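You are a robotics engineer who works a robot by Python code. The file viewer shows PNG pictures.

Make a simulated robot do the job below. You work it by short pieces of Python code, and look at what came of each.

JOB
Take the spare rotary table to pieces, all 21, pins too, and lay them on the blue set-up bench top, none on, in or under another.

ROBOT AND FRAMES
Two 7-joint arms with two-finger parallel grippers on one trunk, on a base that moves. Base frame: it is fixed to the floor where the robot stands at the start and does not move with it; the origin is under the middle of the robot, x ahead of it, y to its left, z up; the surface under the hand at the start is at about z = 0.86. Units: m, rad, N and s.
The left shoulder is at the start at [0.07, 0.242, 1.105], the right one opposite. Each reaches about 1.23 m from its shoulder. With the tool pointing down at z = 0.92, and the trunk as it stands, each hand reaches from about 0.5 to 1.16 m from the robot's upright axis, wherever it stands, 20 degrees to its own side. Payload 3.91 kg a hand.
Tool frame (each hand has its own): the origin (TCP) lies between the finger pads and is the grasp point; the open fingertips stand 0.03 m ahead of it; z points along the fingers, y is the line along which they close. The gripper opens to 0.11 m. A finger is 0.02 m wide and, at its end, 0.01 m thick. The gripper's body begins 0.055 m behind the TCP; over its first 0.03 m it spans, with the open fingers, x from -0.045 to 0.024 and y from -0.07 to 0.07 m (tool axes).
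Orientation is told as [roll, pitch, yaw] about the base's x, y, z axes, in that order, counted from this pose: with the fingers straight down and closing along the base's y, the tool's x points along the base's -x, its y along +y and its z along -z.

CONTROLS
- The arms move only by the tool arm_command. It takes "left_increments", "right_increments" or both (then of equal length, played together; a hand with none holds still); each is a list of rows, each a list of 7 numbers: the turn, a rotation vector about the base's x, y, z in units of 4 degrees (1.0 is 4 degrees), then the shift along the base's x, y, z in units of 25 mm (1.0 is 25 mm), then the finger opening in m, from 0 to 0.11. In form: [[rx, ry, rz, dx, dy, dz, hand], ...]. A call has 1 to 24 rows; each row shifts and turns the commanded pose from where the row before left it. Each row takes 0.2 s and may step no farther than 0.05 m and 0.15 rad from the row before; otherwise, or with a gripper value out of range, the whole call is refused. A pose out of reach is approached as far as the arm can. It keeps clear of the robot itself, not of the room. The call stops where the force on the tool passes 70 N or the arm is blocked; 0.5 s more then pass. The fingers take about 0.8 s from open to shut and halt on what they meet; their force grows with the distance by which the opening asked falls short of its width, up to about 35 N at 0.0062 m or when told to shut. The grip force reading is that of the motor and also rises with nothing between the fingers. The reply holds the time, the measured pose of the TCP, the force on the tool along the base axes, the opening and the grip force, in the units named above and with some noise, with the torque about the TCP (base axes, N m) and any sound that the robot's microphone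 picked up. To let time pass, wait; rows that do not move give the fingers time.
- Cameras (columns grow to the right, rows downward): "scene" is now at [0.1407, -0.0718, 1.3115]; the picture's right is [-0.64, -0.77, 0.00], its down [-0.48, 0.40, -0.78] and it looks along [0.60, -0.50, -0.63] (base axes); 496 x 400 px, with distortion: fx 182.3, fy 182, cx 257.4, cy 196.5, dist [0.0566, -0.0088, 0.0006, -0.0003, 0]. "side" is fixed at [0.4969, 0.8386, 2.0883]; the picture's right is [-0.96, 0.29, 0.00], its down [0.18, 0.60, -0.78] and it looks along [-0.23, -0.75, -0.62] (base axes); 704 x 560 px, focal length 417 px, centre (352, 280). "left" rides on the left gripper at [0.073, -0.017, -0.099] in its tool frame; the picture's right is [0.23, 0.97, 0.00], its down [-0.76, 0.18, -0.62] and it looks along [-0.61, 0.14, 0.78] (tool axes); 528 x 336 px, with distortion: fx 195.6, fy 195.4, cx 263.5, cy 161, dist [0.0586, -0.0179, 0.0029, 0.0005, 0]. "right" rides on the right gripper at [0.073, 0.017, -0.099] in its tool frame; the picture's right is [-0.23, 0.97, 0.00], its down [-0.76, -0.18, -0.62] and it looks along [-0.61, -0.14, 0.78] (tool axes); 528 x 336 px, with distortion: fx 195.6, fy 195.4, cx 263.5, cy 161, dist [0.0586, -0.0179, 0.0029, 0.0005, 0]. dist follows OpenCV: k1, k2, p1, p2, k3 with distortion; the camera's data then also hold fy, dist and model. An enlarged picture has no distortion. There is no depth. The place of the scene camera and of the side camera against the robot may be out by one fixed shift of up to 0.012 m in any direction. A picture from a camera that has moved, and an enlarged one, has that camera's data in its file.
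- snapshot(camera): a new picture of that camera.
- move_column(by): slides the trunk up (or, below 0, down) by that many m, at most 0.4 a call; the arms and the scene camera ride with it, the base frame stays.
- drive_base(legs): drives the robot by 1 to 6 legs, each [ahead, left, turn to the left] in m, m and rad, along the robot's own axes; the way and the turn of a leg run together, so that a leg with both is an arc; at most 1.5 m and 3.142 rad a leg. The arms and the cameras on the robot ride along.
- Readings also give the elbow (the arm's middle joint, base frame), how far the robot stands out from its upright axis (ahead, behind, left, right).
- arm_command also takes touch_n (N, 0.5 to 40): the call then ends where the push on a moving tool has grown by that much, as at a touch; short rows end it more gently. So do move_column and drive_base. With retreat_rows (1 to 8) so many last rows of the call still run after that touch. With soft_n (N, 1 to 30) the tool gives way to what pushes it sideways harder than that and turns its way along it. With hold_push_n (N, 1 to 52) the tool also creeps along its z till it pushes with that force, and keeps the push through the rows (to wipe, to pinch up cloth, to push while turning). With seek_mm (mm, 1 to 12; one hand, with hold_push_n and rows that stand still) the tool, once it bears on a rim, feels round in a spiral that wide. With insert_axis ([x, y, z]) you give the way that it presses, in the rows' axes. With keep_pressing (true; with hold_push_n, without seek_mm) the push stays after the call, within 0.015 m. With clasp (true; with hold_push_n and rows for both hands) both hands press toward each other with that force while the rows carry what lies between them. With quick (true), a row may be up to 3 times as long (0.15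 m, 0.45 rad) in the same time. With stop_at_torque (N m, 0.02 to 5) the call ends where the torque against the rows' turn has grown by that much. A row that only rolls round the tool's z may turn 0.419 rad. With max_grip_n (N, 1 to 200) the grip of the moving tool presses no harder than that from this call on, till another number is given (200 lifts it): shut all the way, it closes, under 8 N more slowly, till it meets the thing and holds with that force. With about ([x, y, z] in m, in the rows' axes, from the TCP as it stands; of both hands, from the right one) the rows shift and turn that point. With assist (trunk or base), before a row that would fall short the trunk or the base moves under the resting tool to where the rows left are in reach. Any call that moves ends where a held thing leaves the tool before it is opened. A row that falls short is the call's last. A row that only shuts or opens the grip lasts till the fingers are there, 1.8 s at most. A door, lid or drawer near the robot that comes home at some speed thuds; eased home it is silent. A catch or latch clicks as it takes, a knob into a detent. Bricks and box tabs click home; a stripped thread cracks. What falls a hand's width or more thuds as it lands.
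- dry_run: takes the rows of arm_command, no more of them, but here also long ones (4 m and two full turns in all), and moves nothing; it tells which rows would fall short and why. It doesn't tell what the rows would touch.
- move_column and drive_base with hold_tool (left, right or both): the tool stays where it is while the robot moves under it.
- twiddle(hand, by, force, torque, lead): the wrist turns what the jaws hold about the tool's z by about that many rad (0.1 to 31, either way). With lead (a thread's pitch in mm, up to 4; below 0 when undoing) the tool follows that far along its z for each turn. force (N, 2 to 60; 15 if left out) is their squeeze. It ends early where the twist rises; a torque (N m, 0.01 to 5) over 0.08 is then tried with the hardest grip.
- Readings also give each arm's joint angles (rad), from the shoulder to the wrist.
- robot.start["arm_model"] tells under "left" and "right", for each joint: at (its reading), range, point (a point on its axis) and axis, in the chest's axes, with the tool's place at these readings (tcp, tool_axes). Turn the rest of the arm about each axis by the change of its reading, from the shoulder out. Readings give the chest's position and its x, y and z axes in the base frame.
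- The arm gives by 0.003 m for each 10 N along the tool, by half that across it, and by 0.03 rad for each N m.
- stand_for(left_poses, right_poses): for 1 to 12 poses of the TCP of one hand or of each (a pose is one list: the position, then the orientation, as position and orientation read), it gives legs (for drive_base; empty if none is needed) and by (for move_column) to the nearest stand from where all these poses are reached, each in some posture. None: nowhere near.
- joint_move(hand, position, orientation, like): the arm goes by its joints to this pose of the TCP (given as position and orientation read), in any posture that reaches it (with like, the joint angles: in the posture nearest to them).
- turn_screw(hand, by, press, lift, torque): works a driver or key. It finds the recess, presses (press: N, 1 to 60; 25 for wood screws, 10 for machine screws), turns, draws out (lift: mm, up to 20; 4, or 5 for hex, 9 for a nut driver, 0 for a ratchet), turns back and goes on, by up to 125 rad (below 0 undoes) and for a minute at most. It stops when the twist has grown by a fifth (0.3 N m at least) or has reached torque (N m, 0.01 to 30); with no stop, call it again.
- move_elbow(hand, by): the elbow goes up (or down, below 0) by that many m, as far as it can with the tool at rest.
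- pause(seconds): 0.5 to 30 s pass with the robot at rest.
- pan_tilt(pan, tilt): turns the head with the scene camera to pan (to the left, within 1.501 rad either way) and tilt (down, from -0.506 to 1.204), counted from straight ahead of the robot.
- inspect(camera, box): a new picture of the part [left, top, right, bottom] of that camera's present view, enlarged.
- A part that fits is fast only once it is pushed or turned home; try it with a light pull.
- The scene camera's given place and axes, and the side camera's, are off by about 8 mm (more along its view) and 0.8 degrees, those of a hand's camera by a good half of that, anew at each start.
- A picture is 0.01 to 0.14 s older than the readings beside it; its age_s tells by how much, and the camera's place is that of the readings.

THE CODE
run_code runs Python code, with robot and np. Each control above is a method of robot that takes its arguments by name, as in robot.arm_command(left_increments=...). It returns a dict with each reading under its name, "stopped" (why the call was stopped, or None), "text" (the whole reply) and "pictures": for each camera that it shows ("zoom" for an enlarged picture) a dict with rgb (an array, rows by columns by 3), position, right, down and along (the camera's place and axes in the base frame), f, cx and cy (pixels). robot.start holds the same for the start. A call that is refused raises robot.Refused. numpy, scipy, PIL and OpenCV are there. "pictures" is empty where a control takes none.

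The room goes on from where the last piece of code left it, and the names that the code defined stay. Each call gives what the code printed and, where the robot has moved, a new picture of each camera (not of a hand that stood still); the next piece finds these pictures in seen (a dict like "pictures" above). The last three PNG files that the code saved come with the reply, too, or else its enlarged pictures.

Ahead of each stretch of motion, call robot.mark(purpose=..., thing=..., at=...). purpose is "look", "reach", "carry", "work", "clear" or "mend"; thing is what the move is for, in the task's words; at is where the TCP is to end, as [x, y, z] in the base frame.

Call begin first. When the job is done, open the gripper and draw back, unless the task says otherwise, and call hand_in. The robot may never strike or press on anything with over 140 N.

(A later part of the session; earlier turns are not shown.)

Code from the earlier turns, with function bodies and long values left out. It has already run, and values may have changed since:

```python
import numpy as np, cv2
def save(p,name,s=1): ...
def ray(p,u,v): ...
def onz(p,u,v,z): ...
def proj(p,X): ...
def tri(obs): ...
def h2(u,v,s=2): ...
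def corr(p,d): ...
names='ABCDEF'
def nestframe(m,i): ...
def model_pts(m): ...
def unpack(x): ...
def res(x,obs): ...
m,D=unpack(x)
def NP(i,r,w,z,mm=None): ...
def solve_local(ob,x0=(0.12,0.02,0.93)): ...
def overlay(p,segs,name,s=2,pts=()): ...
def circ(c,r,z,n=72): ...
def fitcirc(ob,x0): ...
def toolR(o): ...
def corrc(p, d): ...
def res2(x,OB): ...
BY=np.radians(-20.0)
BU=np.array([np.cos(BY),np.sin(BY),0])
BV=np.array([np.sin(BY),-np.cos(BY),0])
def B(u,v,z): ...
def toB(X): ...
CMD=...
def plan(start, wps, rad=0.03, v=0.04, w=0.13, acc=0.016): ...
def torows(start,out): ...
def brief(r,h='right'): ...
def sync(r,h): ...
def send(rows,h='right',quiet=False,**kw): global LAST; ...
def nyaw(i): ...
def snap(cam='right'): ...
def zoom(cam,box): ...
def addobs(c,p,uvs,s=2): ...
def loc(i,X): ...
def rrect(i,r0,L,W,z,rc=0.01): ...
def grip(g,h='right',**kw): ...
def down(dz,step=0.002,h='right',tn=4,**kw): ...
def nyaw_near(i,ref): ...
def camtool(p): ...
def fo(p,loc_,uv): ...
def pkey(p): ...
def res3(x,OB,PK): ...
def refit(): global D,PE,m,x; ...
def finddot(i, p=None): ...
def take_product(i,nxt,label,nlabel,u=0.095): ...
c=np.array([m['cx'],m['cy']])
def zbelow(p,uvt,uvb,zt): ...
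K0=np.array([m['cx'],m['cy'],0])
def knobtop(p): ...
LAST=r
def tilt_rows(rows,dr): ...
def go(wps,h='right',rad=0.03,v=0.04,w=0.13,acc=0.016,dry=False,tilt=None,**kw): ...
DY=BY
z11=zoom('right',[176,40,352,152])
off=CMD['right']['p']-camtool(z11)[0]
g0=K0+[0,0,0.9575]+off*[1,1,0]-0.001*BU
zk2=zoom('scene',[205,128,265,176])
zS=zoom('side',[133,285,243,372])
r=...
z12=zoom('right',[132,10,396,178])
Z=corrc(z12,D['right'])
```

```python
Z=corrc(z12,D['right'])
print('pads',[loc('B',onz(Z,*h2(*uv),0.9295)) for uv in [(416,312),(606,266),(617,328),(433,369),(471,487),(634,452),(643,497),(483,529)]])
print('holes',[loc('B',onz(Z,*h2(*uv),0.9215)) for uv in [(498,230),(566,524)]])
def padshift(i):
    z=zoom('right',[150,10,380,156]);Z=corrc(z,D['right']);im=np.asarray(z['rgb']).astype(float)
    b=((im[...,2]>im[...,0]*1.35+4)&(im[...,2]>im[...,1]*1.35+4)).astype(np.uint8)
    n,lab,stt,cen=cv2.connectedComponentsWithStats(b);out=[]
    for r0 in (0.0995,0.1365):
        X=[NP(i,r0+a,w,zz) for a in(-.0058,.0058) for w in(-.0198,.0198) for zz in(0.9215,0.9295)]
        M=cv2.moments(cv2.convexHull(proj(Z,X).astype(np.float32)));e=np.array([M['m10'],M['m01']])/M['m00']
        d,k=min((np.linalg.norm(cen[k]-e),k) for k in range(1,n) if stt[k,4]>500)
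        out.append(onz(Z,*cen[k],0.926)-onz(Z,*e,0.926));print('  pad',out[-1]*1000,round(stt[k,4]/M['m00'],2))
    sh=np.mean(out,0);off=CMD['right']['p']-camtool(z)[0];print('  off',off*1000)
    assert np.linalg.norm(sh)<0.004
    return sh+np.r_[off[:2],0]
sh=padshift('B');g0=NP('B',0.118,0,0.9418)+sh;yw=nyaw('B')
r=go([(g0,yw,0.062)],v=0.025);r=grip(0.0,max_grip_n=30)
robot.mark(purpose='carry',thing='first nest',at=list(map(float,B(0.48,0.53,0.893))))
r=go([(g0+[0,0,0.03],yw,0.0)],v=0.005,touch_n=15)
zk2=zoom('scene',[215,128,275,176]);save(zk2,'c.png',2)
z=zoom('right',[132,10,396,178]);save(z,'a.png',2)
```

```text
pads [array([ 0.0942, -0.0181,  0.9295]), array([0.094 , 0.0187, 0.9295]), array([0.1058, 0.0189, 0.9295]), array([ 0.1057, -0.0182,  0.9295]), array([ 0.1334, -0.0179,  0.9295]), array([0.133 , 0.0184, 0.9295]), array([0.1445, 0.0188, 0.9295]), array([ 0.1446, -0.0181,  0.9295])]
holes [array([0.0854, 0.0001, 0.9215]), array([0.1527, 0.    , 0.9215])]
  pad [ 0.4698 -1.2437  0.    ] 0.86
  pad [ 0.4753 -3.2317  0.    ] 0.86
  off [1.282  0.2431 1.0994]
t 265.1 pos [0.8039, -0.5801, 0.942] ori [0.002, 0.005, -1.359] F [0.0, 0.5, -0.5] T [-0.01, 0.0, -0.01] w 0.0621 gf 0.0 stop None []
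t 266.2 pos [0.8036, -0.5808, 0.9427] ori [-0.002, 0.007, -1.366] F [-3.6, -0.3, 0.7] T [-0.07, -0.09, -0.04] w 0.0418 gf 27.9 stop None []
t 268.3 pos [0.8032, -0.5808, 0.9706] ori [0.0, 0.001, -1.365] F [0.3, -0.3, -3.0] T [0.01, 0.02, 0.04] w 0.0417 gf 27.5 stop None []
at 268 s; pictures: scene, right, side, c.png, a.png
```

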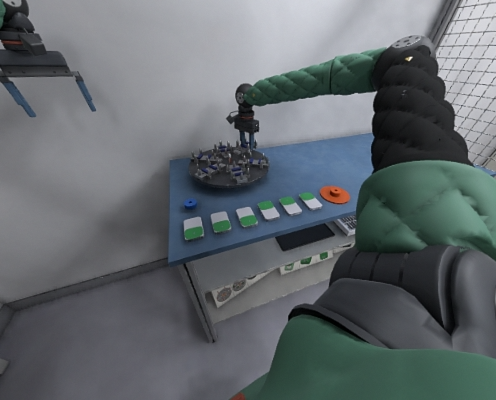

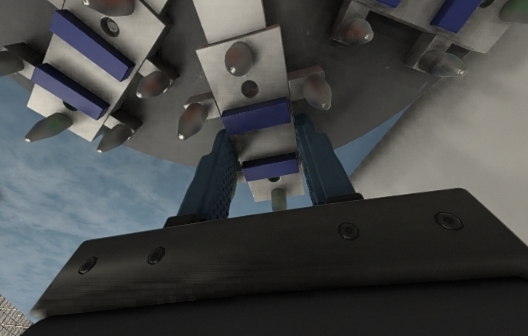

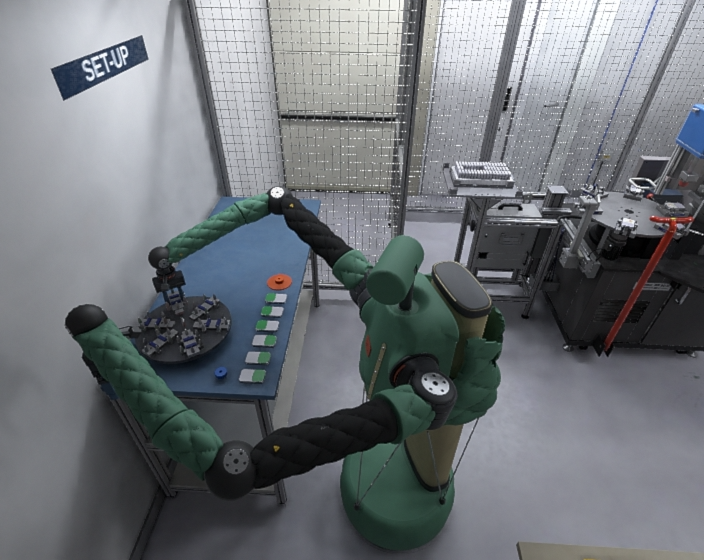

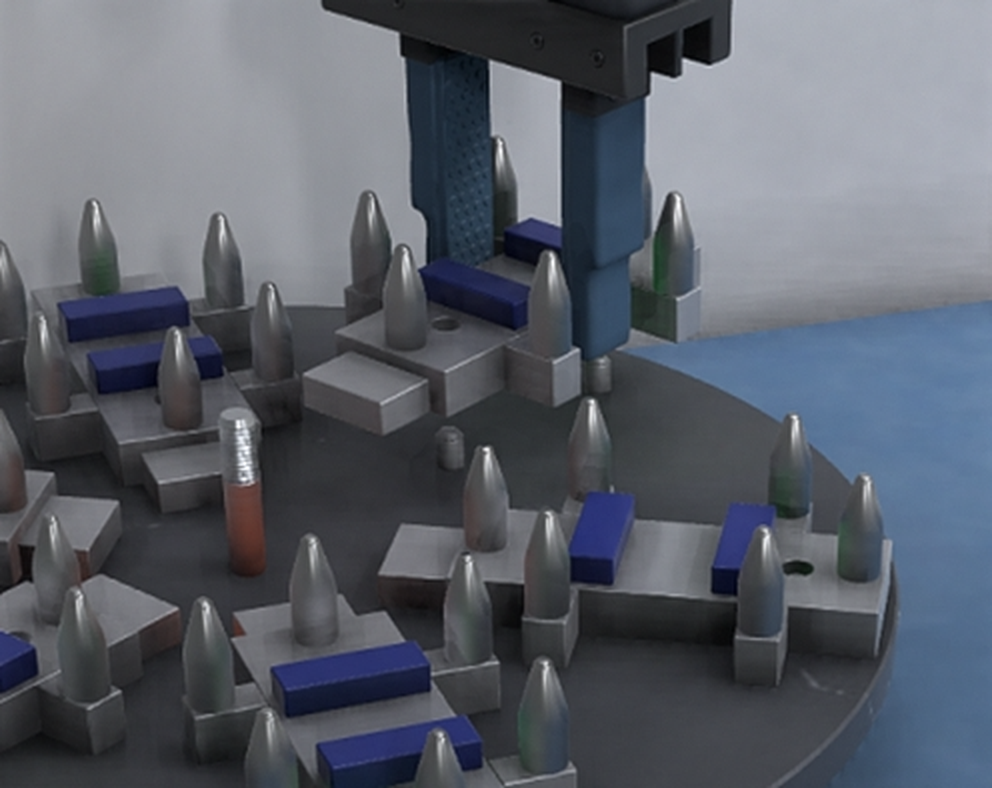

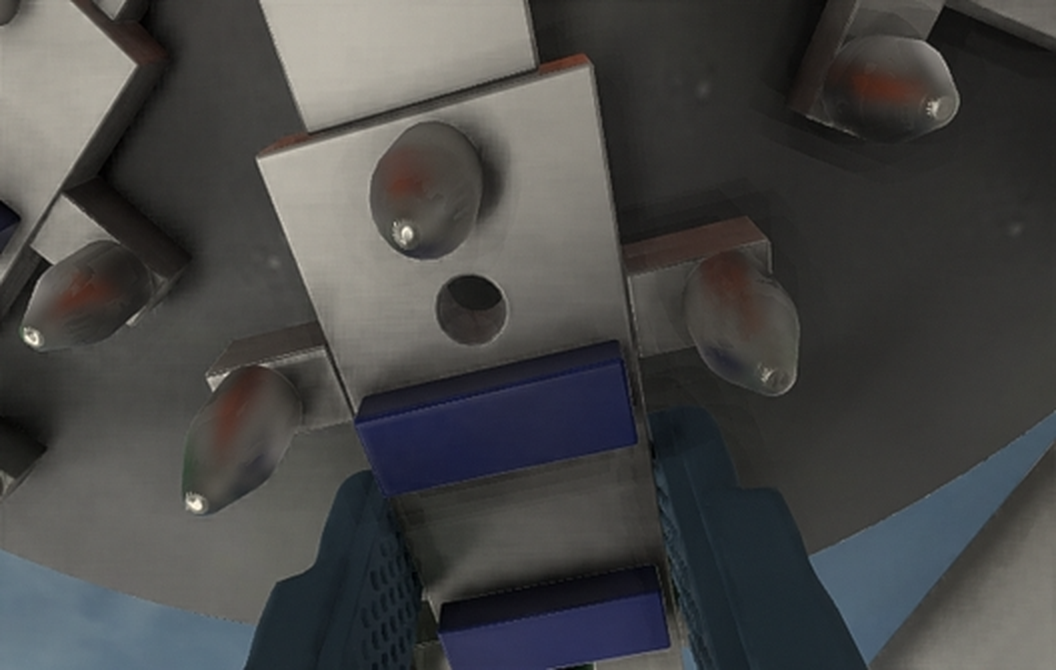

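```python
nslot={'B':(0.48,0.73),'A':(0.48,0.63),'F':(0.455,0.53),'C':(0.135,0.95),'D':(0.11,0.85),'E':(0.11,0.75)}
def put_nest(i,label):
    u,v=nslot[i];p=CMD['right']['p'];yw=CMD['right']['yaw'];tgt=B(u,v,0.898)
    robot.mark(purpose='carry',thing=label,at=list(map(float,tgt)))
    r=go([(np.r_[p[:2],1.02],yw,0.0),(B(u,v,1.02),BY,0.0),(tgt,BY,0.0)],rad=[0.035,0.06])
    print(r['right_elbow']);assert not r['stopped'] and r['right_gripper_width']>0.038
    r=down(0.012);assert r['stopped'] and abs(r['right_position'][2]-0.893)<0.004
    robot.mark(purpose='clear',thing=label,at=list(map(float,B(u,v,0.96))))
    r=grip(0.062,quiet=True)
def get_nest(i,label):
    p=CMD['right']['p'];yw=nyaw(i)
    robot.mark(purpose='reach',thing=label,at=list(map(float,NP(i,0.118,0,0.942))))
    r=go([(np.r_[p[:2],0.94],BY,0.062),(np.r_[p[:2],1.025],BY,0.062),(NP(i,0.118,0,1.025),yw,0.062),(NP(i,0.118,0,0.995),yw,0.062)],rad=[0.01,0.06,0.02])
    assert not r['stopped']
    sh=padshift(i);e,t=nestframe(m,names.index(i));sh=sh-e*(sh@e)*0.7
    g0=NP(i,0.118,0,0.9418)+sh
    r=go([(g0,yw,0.062)],v=0.025);r=grip(0.0,max_grip_n=30);assert 0.039<r['right_gripper_width']<0.044
    robot.mark(purpose='carry',thing=label,at=list(map(float,B(*nslot[i],0.893))))
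    r=go([(g0+[0,0,0.03],yw,0.0)],v=0.005,touch_n=15)
    save(zoom('scene',[186,135,272,200]),'c.png',2);save(zoom('right',[132,10,396,178]),'a.png',1)
put_nest('B','first nest')
save(zoom('side',[150,285,215,337]),'b.png',2)
get_nest('A','second nest')
```

```text
t 272.7 pos [0.6876, -0.9181, 0.9789] ori [0.002, 0.001, -0.37] F [0.2, 0.4, -2.7] T [-0.01, -0.02, -0.03] w 0.0417 gf 28.0 stop None ['right hand out of reach, approached as far as the arm can: row 12 (row 12: joint 1, 7 at its end (1 is at the shoulder); short by 0.009 m and 0.017 rad)']
[0.1988, -0.7672, 1.1479]
t 274.4 pos [0.6897, -0.9174, 0.9665] ori [0.002, 0.001, -0.37] F [-0.1, -0.3, -3.3] T [0.0, 0.02, -0.01] w 0.0417 gf 27.7 stop None []
Traceback (most recent call last):
  File "code33", line 22, in <module>
    put_nest('B','first nest')
    ~~~~~~~~^^^^^^^^^^^^^^^^^^
  File "code33", line 8, in put_nest
    r=down(0.012);assert r['stopped'] and abs(r['right_position'][2]-0.893)<0.004
                         ^^^^^^^^^^^^^^^^^^^^^^^^^^^^^^^^^^^^^^^^^^^^^^^^^^^^^^^^
AssertionError
at 274 s; pictures: scene, right, side
```

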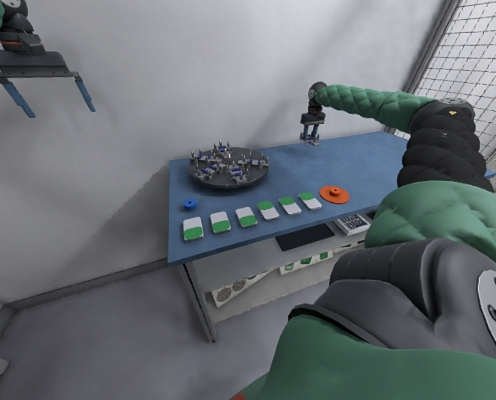

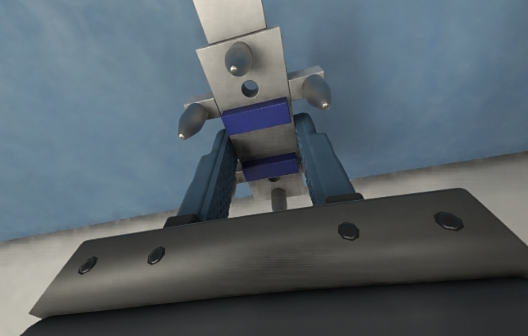

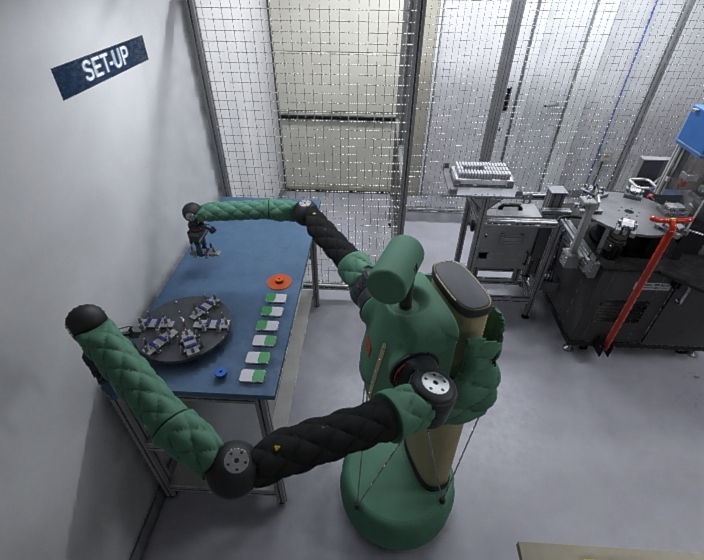

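```python
print(LAST['text']);sync(LAST,'right');print(CMD['right'],toB(CMD['right']['p']))
for u,v,yw in [(0.474,0.724,-21.2),(0.474,0.724,-30),(0.46,0.72,-21.2),(0.45,0.72,-25),(0.45,0.70,-20)]:
    print(u,v,yw,go([(B(u,v,0.89),np.radians(yw),0.0)],dry=True))
```

```text
time_s: 274.4
left_position: [0.8892, -0.0279, 1.1809]
left_orientation: [0.002, 0.003, 0.0]
left_force: [-0.1, -0.2, 0.1]
left_wrist_torque: [0.0, 0.0, -0.01]
left_gripper_width: 0.1099
left_grip_force: 0.1
left_joint angles: [1.763, 0.272, -1.328, 1.232, -1.492, 1.901, -2.147]
left_elbow: [0.5879, 0.3539, 1.2136]
right_position: [0.6897, -0.9174, 0.9665]
right_orientation: [0.002, 0.001, -0.37]
right_force: [-0.1, -0.3, -3.3]
right_wrist_torque: [0.0, 0.02, -0.01]
right_gripper_width: 0.0417
right_grip_force: 27.7
right_joint angles: [-0.974, 1.778, 0.937, 1.178, -1.445, 1.562, -2.993]
right_elbow: [0.1991, -0.7643, 1.1646]
right joints allow a turn about the tool's z of: [5.934, 0.0]
trunk travel left (down, up): [-0.549, 0.391]
robot x, y, heading: [0.0016, 0.0007, -0.001]
stands out: [0.952, 0.27, 0.44, 0.978]
chest position: [0.0113, -0.0054, 1.1015]
chest axes: [[1.0, 0.0, -0.0098], [0.0, 1.0, 0.0055], [0.0098, -0.0055, 0.9999]]
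head pan, tilt: [-0.689, 0.668]
{'p': array([ 0.6897, -0.9174,  0.9665]), 'yaw': np.float64(-0.37), 'g': 0.0} [0.4793 0.7241]
0.474 0.724 -21.2 (5, 'every row is in reach')
0.474 0.724 -30 (5, 'every row is in reach')
0.46 0.72 -21.2 (5, 'every row is in reach')
0.45 0.72 -25 (5, 'every row is in reach')
0.45 0.7 -20 (5, 'every row is in reach')
at 274 s; pictures: scene, side
```

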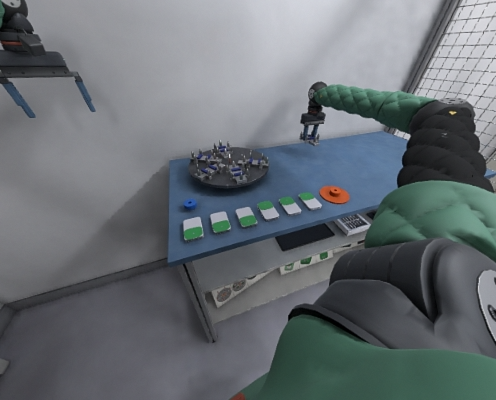

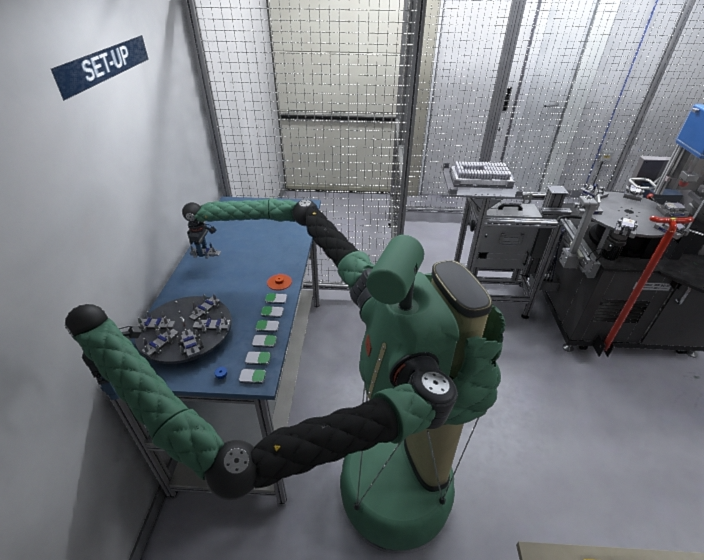

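```python
def go(wps,h='right',rad=0.03,v=0.04,w=0.13,acc=0.016,dry=False,tilt=None,**kw):
    rows=torows(CMD[h],plan(CMD[h],wps,rad,v,w,acc))
    if tilt is not None: rows=tilt_rows(rows,tilt)
    t=robot.dry_run(**{h+'_increments':rows[:24]})['text']
    if dry: return len(rows),t
    assert 'every row is in reach' in t,t
    r=send(rows,h,**kw)
    if 'out of reach' in r['text']: sync(r,h);raise RuntimeError('short')
    return r
nslot={'B':(0.474,0.724,-23),'A':(0.474,0.622,-23),'F':(0.45,0.522,-23),'C':(0.30,0.81,-110),'D':(0.20,0.79,-110),'E':(0.10,0.79,-110)}
def finish_nest(i,label):
    u,v,_=nslot[i]
    r=down(0.012);assert r['stopped'] and abs(r['right_position'][2]-0.893)<0.004
    robot.mark(purpose='clear',thing=label,at=list(map(float,B(u,v,0.96))))
    r=grip(0.062,quiet=True)
def put_nest(i,label):
    u,v,y=nslot[i];y=np.radians(y);p=CMD['right']['p'];yw=CMD['right']['yaw'];tgt=B(u,v,0.898)
    robot.mark(purpose='carry',thing=label,at=list(map(float,tgt)))
    r=go([(np.r_[p[:2],1.02],yw,0.0),(B(u,v,1.02),y,0.0),(tgt,y,0.0)],rad=[0.035,0.06])
    print(r['right_elbow'],r['right_joint angles']);assert not r['stopped'] and r['right_gripper_width']>0.038
    finish_nest(i,label)
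def get_nest(i,label):
    p=CMD['right']['p'];y0=CMD['right']['yaw'];yw=nyaw(i)
    robot.mark(purpose='reach',thing=label,at=list(map(float,NP(i,0.118,0,0.942))))
    r=go([(np.r_[p[:2],1.025],y0,0.062),(NP(i,0.118,0,1.025),yw,0.062),(NP(i,0.118,0,0.995),yw,0.062)],rad=[0.06,0.02])
    assert not r['stopped']
    sh=padshift(i);e,t=nestframe(m,names.index(i));sh=sh-e*(sh@e)*0.7
    g0=NP(i,0.118,0,0.9418)+sh
    r=go([(g0,yw,0.062)],v=0.025);r=grip(0.0,max_grip_n=30);assert 0.039<r['right_gripper_width']<0.044
    robot.mark(purpose='carry',thing=label,at=list(map(float,B(*nslot[i][:2],0.893))))
    r=go([(g0+[0,0,0.03],yw,0.0)],v=0.005,touch_n=15)
    save(zoom('scene',[186,135,272,200]),'c.png',2);save(zoom('right',[132,10,396,178]),'a.png',1)
robot.mark(purpose='carry',thing='first nest',at=list(map(float,B(0.474,0.724,0.893))))
r=go([(B(0.474,0.724,0.899),np.radians(-23),0.0)],v=0.03)
finish_nest('B','first nest')
save(zoom('side',[150,285,215,337]),'b.png',2)
get_nest('A','second nest')
```

```text
t 275.7 pos [0.6834, -0.9141, 0.8984] ori [0.002, 0.0, -0.398] F [1.3, 0.1, -3.2] T [0.0, -0.01, -0.01] w 0.0417 gf 27.5 stop None []
t 277.1 pos [0.6831, -0.9139, 0.8924] ori [0.0, 0.002, -0.398] F [-1.1, 0.3, -0.6] T [-0.08, -0.02, -0.03] w 0.0417 gf 27.9 stop stopped in row 5 (right hand): the force on the tool changed by as much as was asked; the commanded pose now lies on the row's line, as far along as the tool got []
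t 283.0 pos [0.8907, -0.5036, 0.993] ori [-0.002, 0.003, -0.322] F [-0.2, -0.2, -0.2] T [-0.01, 0.02, 0.0] w 0.0614 gf 0.0 stop None []
  pad [-1.0193  0.2768  0.    ] 0.99
  pad [ 0.8187 -0.404   0.    ] 0.96
  off [-0.0993  1.8125  0.9966]
t 284.2 pos [0.8899, -0.5009, 0.9417] ori [-0.002, 0.003, -0.322] F [-0.5, 0.4, -1.2] T [-0.03, -0.01, 0.0] w 0.0614 gf 0.0 stop None []
t 286.1 pos [0.8894, -0.5004, 0.9413] ori [-0.002, 0.001, -0.32] F [0.2, -0.9, 0.4] T [-0.02, -0.03, 0.04] w 0.0416 gf 27.3 stop None []
t 288.0 pos [0.89, -0.5011, 0.9727] ori [0.0, 0.003, -0.32] F [0.2, 0.1, -3.1] T [0.0, -0.01, -0.02] w 0.0416 gf 27.6 stop None []
at 288 s; pictures: scene, right, side, b.png, c.png, a.png
```

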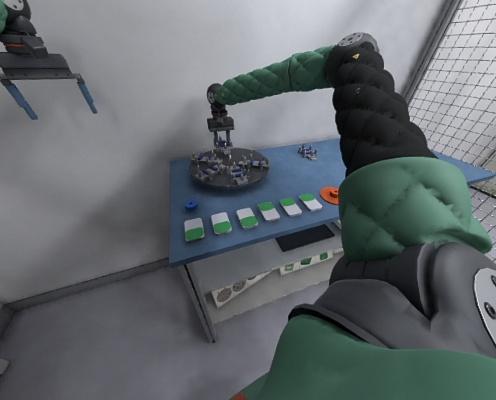

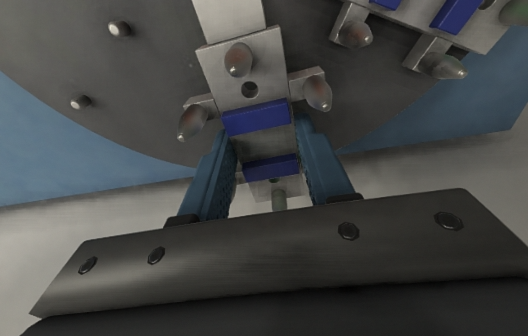

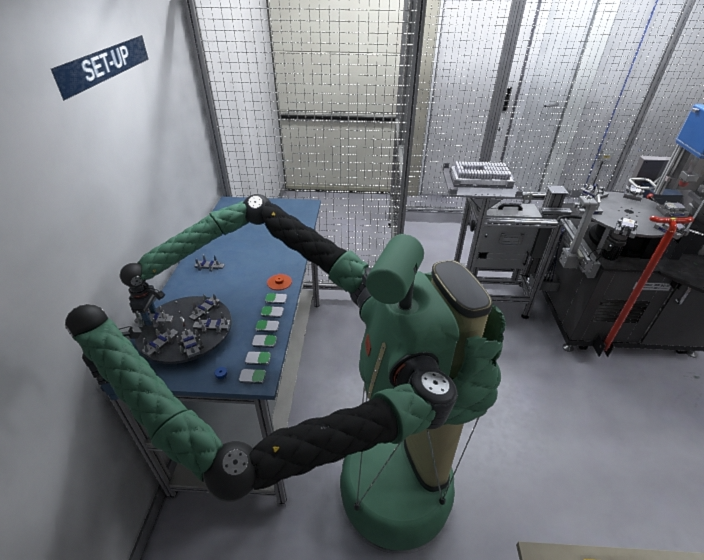

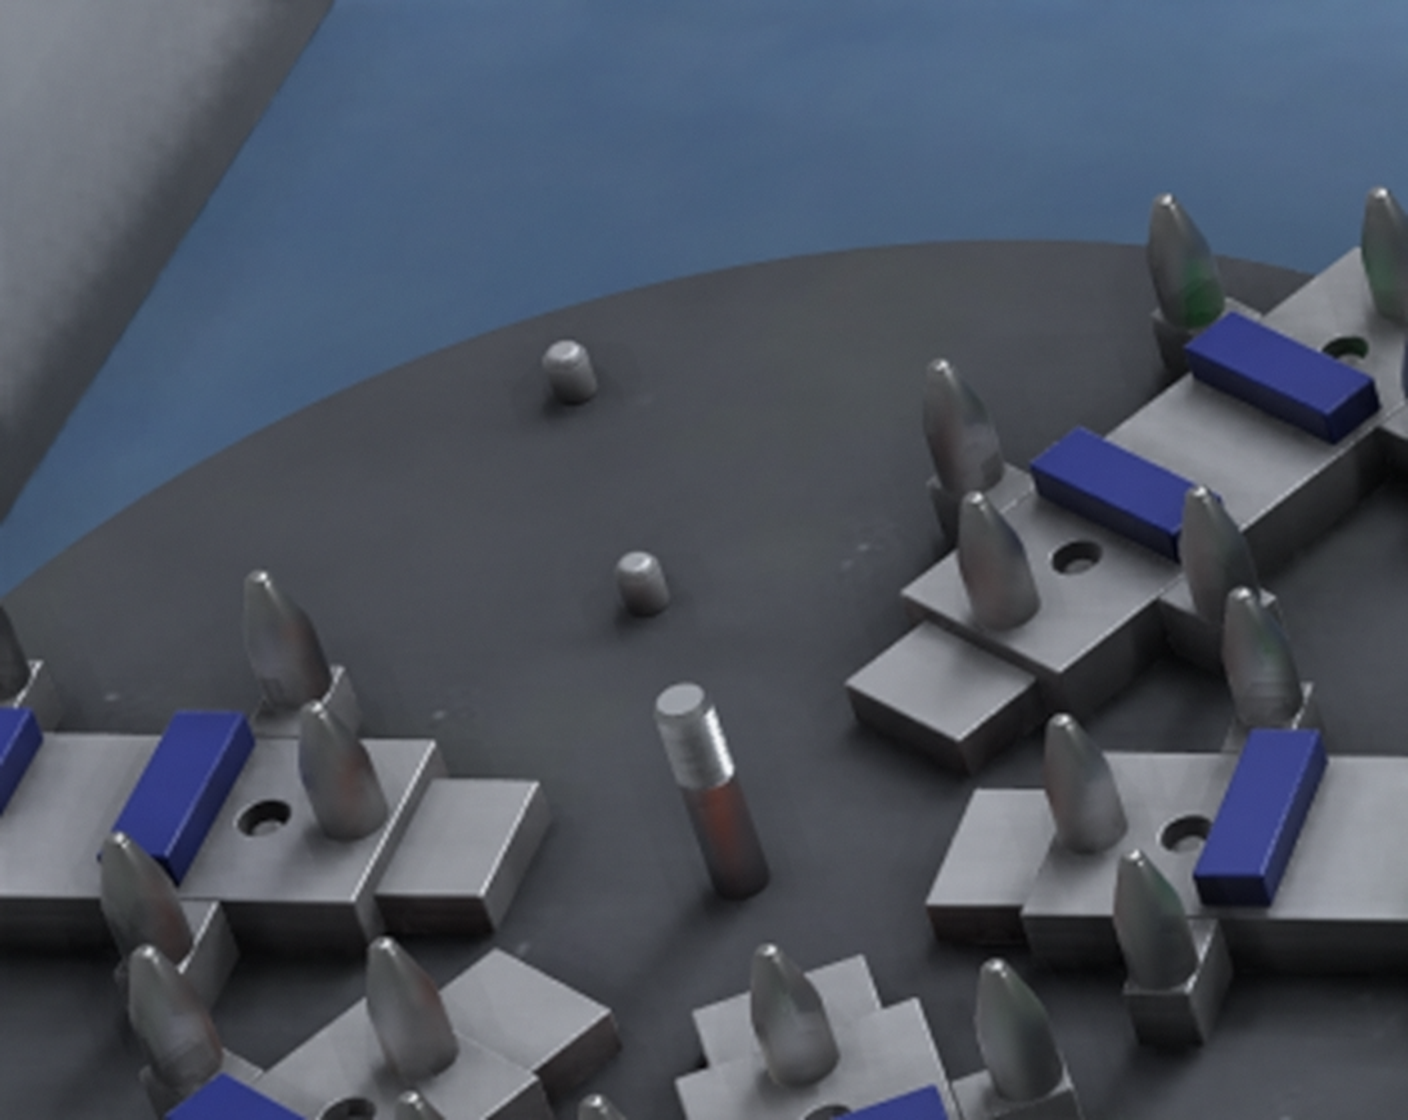

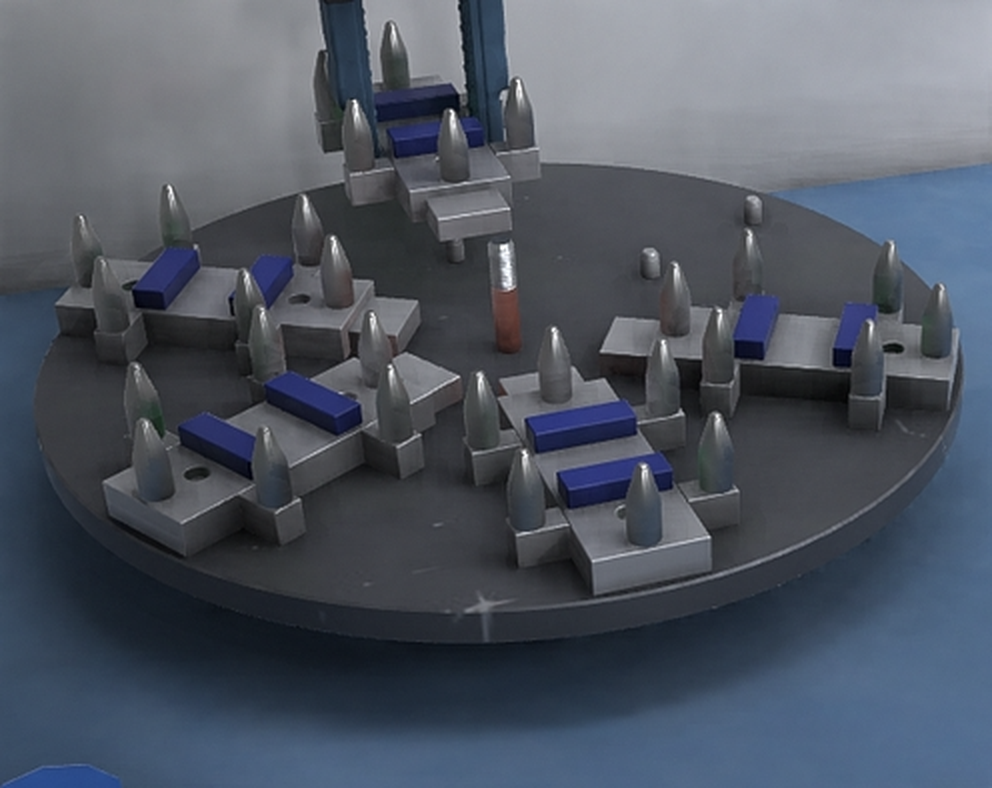

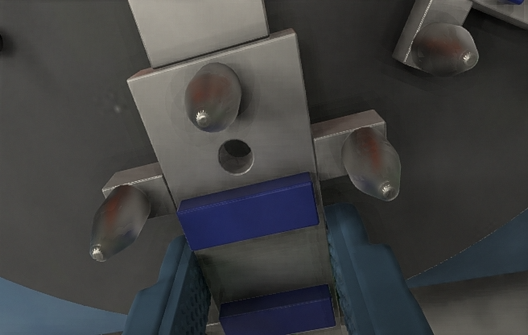

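```python
put_nest('A','second nest')
save(zoom('side',[133,285,243,372]),'b.png',1)
get_nest('F','third nest')
```

```text
t 291.4 pos [0.7196, -0.8189, 0.8981] ori [0.0, -0.001, -0.401] F [0.0, -0.7, -2.0] T [0.0, -0.04, -0.02] w 0.0416 gf 27.4 stop None []
[0.2207, -0.7538, 1.1989] [-0.852, 1.861, 0.604, 1.356, -1.328, 1.344, -2.787]
t 292.9 pos [0.7203, -0.8199, 0.8905] ori [0.0, 0.001, -0.401] F [-1.0, 0.2, -2.3] T [0.02, 0.12, -0.02] w 0.0416 gf 26.9 stop stopped in row 5 (right hand): the force on the tool changed by as much as was asked; the commanded pose now lies on the row's line, as far along as the tool got []
t 298.7 pos [0.8639, -0.3875, 0.9942] ori [-0.003, -0.005, -2.413] F [-0.8, -0.2, -0.3] T [-0.03, 0.0, -0.01] w 0.0613 gf 0.0 stop None []
  pad [-6.8738  3.9704  0.    ] 0.52
  pad [-2.2346  0.3405  0.    ] 0.86
  off [2.6506 1.9877 0.8882]
Traceback (most recent call last):
  File "code36", line 4, in <module>
    get_nest('F','third nest')
    ~~~~~~~~^^^^^^^^^^^^^^^^^^
  File "code35", line 28, in get_nest
    sh=padshift(i);e,t=nestframe(m,names.index(i));sh=sh-e*(sh@e)*0.7
  File "code32", line 15, in padshift
    assert np.linalg.norm(sh)<0.004
           ^^^^^^^^^^^^^^^^^^^^^^^^
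AssertionError
at 299 s; pictures: scene, right, side, b.png
```

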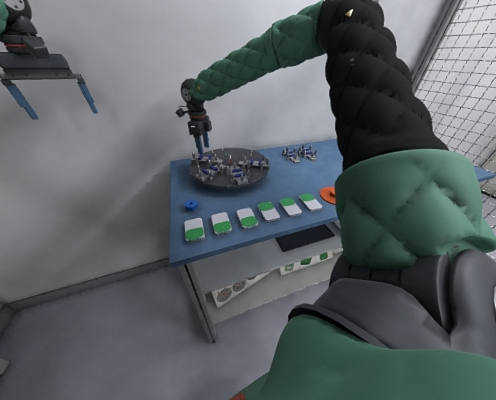

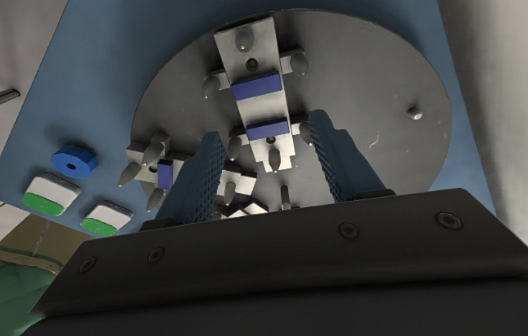

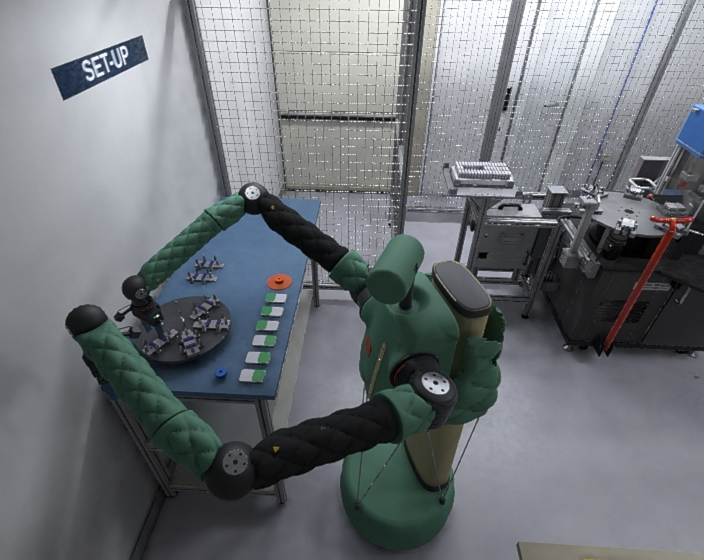

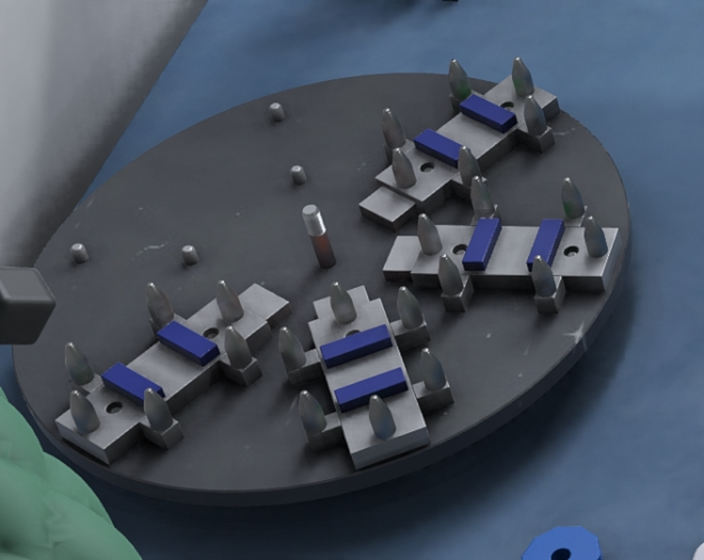

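```python
def padshift(i,show=False):
    z=zoom('right',[150,10,380,156]);Z=corrc(z,D['right']);im=cv2.GaussianBlur(np.asarray(z['rgb']).astype(float),(0,0),1)
    b=((im[...,2]>im[...,0]*1.12+6)&(im[...,2]>im[...,1]*1.16+6)&(im[...,1]<im[...,0]*1.2+3)).astype(np.uint8)
    n,lab,stt,cen=cv2.connectedComponentsWithStats(b);out=[];segs=[]
    for r0 in (0.0995,0.1365):
        X=[NP(i,r0+a,w,zz) for a in(-.0058,.0058) for w in(-.019,.019) for zz in(0.9215,0.9295)]
        M=cv2.moments(cv2.convexHull(proj(Z,X).astype(np.float32)));e=np.array([M['m10'],M['m01']])/M['m00']
        d,k=min((np.linalg.norm(cen[k]-e),k) for k in range(1,n) if stt[k,4]>500)
        o=onz(Z,*cen[k],0.926)-onz(Z,*e,0.926);q=stt[k,4]/M['m00'];print('  pad',o*1000,round(q,2))
        if 0.85<q<1.2: out.append(o)
    if show: overlay(Z,[np.array([NP(i,a,w,0.9215) for a,w in[(.06,-.0206),(.175,-.0206),(.175,.0206),(.06,.0206),(.06,-.0206)]])],'a.png',2,list(model_pts(m).values()))
    sh=np.mean(out,0);off=CMD['right']['p']-camtool(z)[0];print('  off',off*1000)
    assert np.linalg.norm(sh)<0.004
    return sh+np.r_[off[:2],0]
print(padshift('F',True))
```

```text
pad [-3.5414 -0.6237  0.    ] 0.91
  pad [-2.2256  0.4357  0.    ] 0.92
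  off [2.6506 1.9877 0.8882]
[-0.0002  0.0019  0.    ]
at 299 s; pictures: a.png
```

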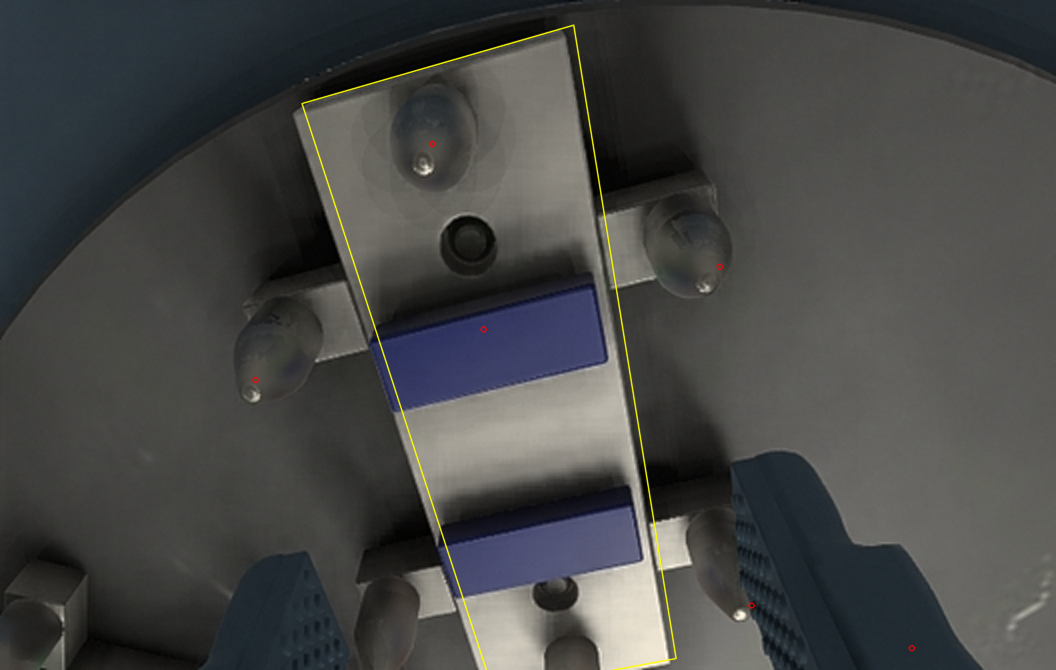

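```python
def grab_nest(i,label):
    yw=nyaw(i);sh=padshift(i)
    g0=NP(i,0.118,0,0.9418)+sh
    r=go([(g0,yw,0.062)],v=0.025);r=grip(0.0,max_grip_n=30);assert 0.039<r['right_gripper_width']<0.044
    robot.mark(purpose='carry',thing=label,at=list(map(float,B(*nslot[i][:2],0.893))))
    r=go([(g0+[0,0,0.03],yw,0.0)],v=0.005,touch_n=15)
    save(zoom('scene',[186,135,272,200]),'c.png',2);save(zoom('right',[132,10,396,178]),'a.png',1)
def get_nest(i,label):
    p=CMD['right']['p'];y0=CMD['right']['yaw'];yw=nyaw(i)
    robot.mark(purpose='reach',thing=label,at=list(map(float,NP(i,0.118,0,0.942))))
    r=go([(np.r_[p[:2],1.025],y0,0.062),(NP(i,0.118,0,1.025),yw,0.062),(NP(i,0.118,0,0.995),yw,0.062)],rad=[0.06,0.02])
    assert not r['stopped'];grab_nest(i,label)
grab_nest('F','third nest')
```

```text
pad [-3.5126 -0.6077  0.    ] 0.92
  pad [-2.2108  0.4288  0.    ] 0.93
  off [2.6506 1.9877 0.8882]
t 299.8 pos [0.8649, -0.3849, 0.9415] ori [-0.003, -0.005, -2.413] F [0.2, -0.2, -0.2] T [0.0, 0.02, -0.02] w 0.0613 gf 0.2 stop None []
t 301.0 pos [0.8654, -0.3854, 0.9413] ori [-0.002, -0.003, -2.412] F [2.4, -1.4, 1.0] T [-0.2, 0.1, 0.1] w 0.0418 gf 27.0 stop None []
t 302.9 pos [0.8648, -0.3877, 0.972] ori [-0.004, -0.001, -2.414] F [-0.6, -0.7, -2.6] T [0.0, -0.03, -0.02] w 0.0417 gf 27.4 stop None []
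at 303 s; pictures: scene, right, side, c.png, a.png
```

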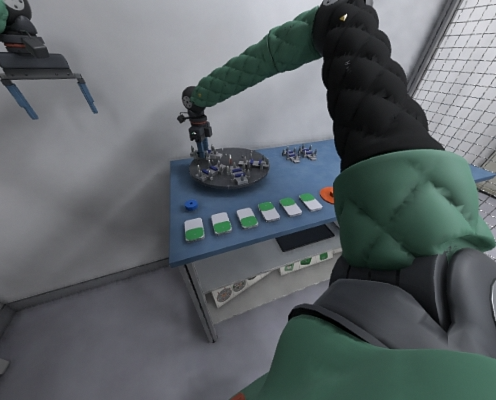

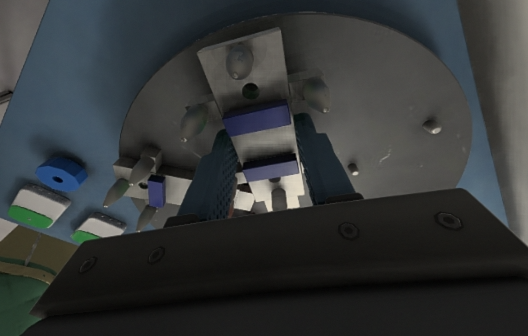

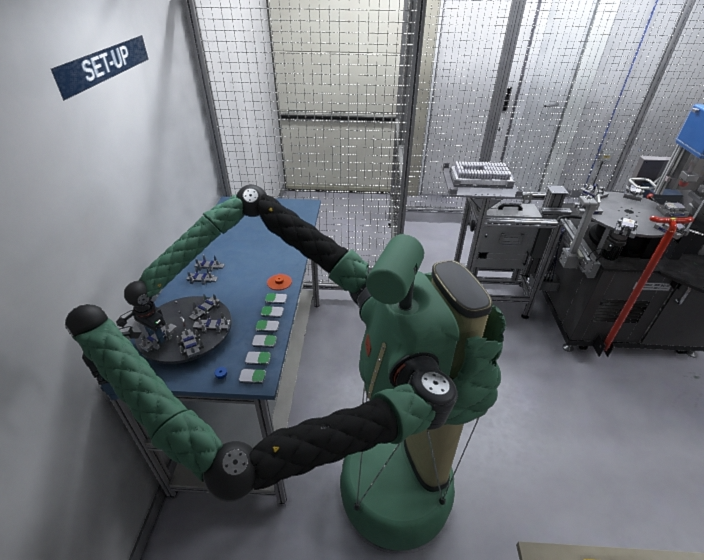

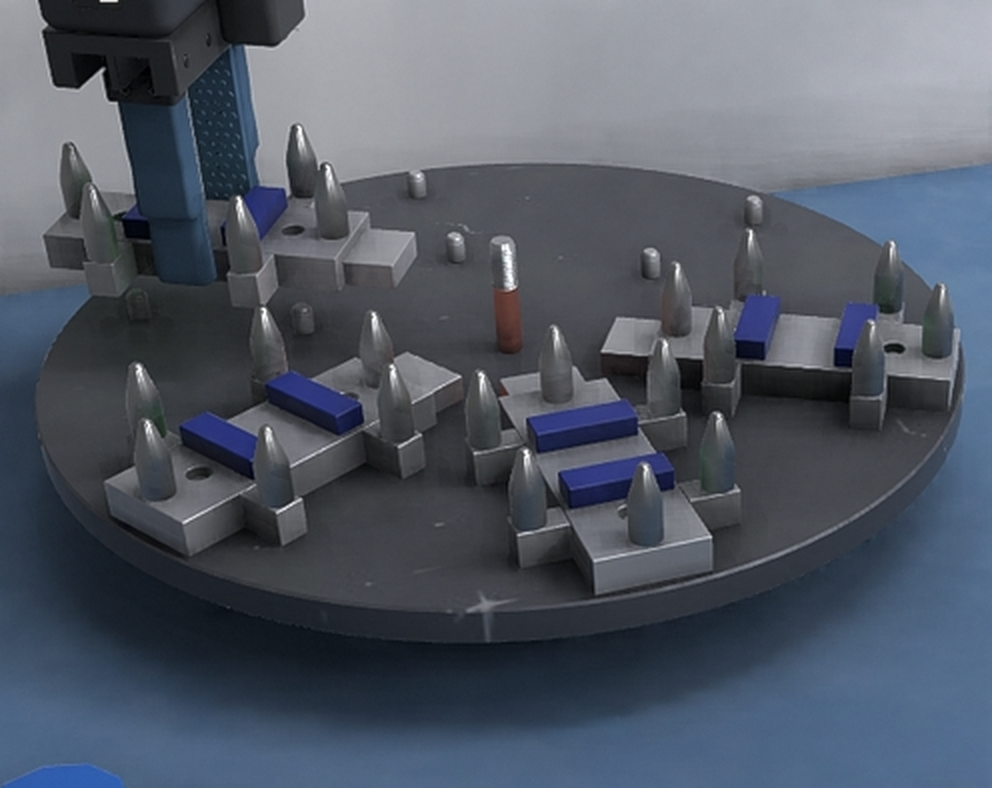

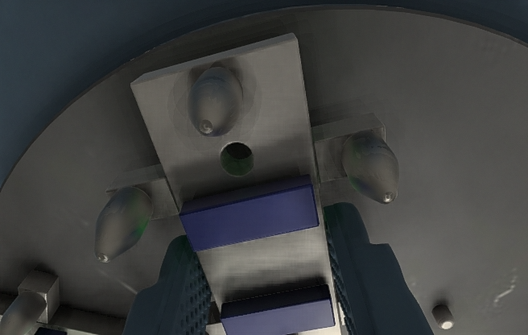

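```python
put_nest('F','third nest')
get_nest('C','fourth nest')
```

```text
t 308.0 pos [0.7304, -0.7189, 0.8979] ori [0.0, 0.001, -0.405] F [-0.4, 0.0, -3.3] T [-0.01, -0.01, 0.01] w 0.0417 gf 27.6 stop None []
[0.2349, -0.7489, 1.2097] [-0.85, 1.89, 0.62, 1.529, -1.351, 1.323, -2.59]
t 309.6 pos [0.7307, -0.7182, 0.8921] ori [-0.003, 0.0, -0.403] F [1.6, 0.0, -0.7] T [0.13, 0.08, -0.04] w 0.0417 gf 27.0 stop stopped in row 5 (right hand): the force on the tool changed by as much as was asked; the commanded pose now lies on the row's line, as far along as the tool got []
t 314.7 pos [0.6892, -0.5424, 0.9939] ori [0.003, -0.002, -2.408] F [1.2, 0.6, -0.4] T [0.04, -0.03, 0.0] w 0.0618 gf 0.0 stop None []
  pad [-0.8908 -0.2426  0.    ] 0.92
  pad [-2.3663 -1.0862  0.    ] 0.93
  off [ 0.5056 -0.575   0.9856]
t 315.8 pos [0.6889, -0.5447, 0.9405] ori [0.003, -0.002, -2.406] F [-0.8, -0.2, -0.9] T [-0.03, 0.02, -0.02] w 0.0618 gf 0.0 stop None []
t 316.9 pos [0.6888, -0.5444, 0.9403] ori [-0.002, 0.001, -2.414] F [-0.1, 0.1, 1.1] T [-0.25, 0.14, 0.03] w 0.0416 gf 28.0 stop None []
t 318.7 pos [0.6888, -0.5434, 0.9724] ori [-0.002, 0.001, -2.412] F [0.4, -0.5, -2.0] T [-0.02, 0.01, 0.0] w 0.0416 gf 27.5 stop None []
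at 319 s; pictures: scene, right, side, c.png, a.png
```

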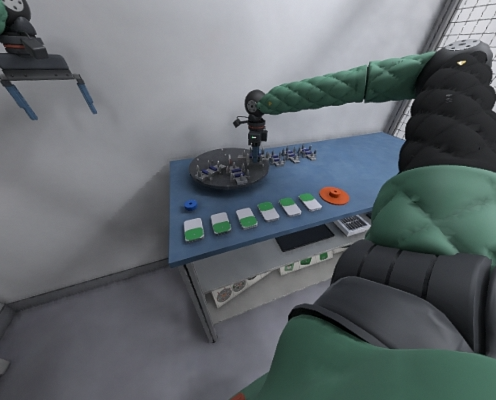

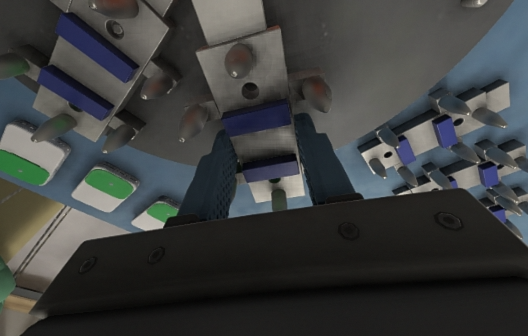

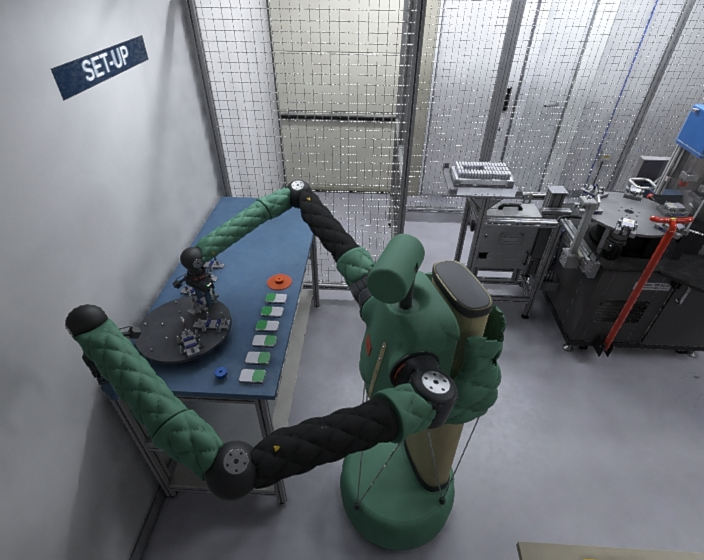

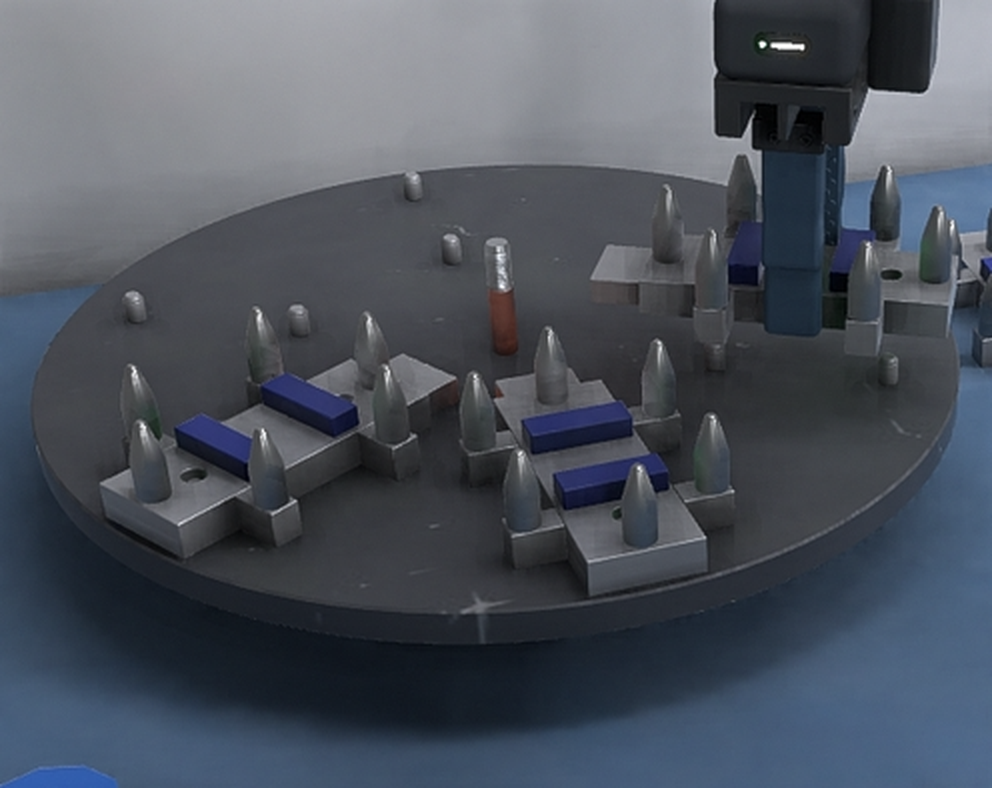

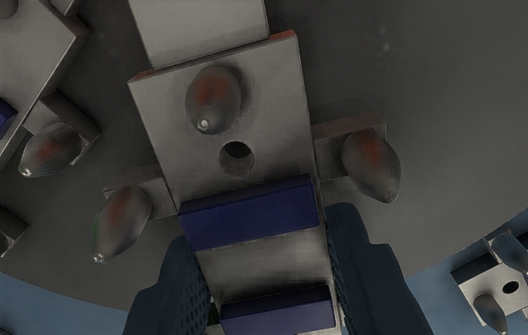

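```python
put_nest('C','fourth nest')
get_nest('D','fifth nest')
```

```text
t 322.6 pos [0.492, -0.9377, 0.8984] ori [-0.003, -0.004, -1.923] F [0.2, 0.1, -3.4] T [0.0, 0.01, -0.04] w 0.0416 gf 28.2 stop None []
[0.0268, -0.7676, 0.9655] [-0.456, 1.255, 0.791, 1.527, -1.887, 1.854, -1.497]
t 324.3 pos [0.4906, -0.9368, 0.8904] ori [-0.002, -0.002, -1.924] F [0.2, -0.8, -1.6] T [0.02, -0.05, -0.05] w 0.0416 gf 28.1 stop stopped in row 6 (right hand): the force on the tool changed by as much as was asked; the commanded pose now lies on the row's line, as far along as the tool got []
t 329.2 pos [0.6658, -0.427, 0.997] ori [0.004, -0.001, -0.311] F [0.9, -0.2, -0.2] T [0.0, 0.03, 0.03] w 0.0614 gf 0.2 stop None []
  pad [ 1.5156 -0.304   0.    ] 1.01
  pad [-0.1978  0.1739  0.    ] 0.99
  off [-0.9676 -1.1242 -1.061 ]
t 330.3 pos [0.6681, -0.4289, 0.9408] ori [0.002, 0.0, -0.311] F [0.7, 0.4, 0.0] T [0.0, 0.01, -0.01] w 0.0614 gf 0.0 stop None []
t 331.6 pos [0.6681, -0.4285, 0.9413] ori [0.003, 0.003, -0.314] F [-0.1, -0.5, 1.0] T [0.19, 0.0, 0.01] w 0.0412 gf 27.6 stop None []
t 333.4 pos [0.6669, -0.4285, 0.974] ori [-0.002, 0.001, -0.313] F [-0.2, -0.2, -3.3] T [0.0, 0.0, 0.0] w 0.0412 gf 27.7 stop None []
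at 333 s; pictures: scene, right, side, c.png, a.png
```

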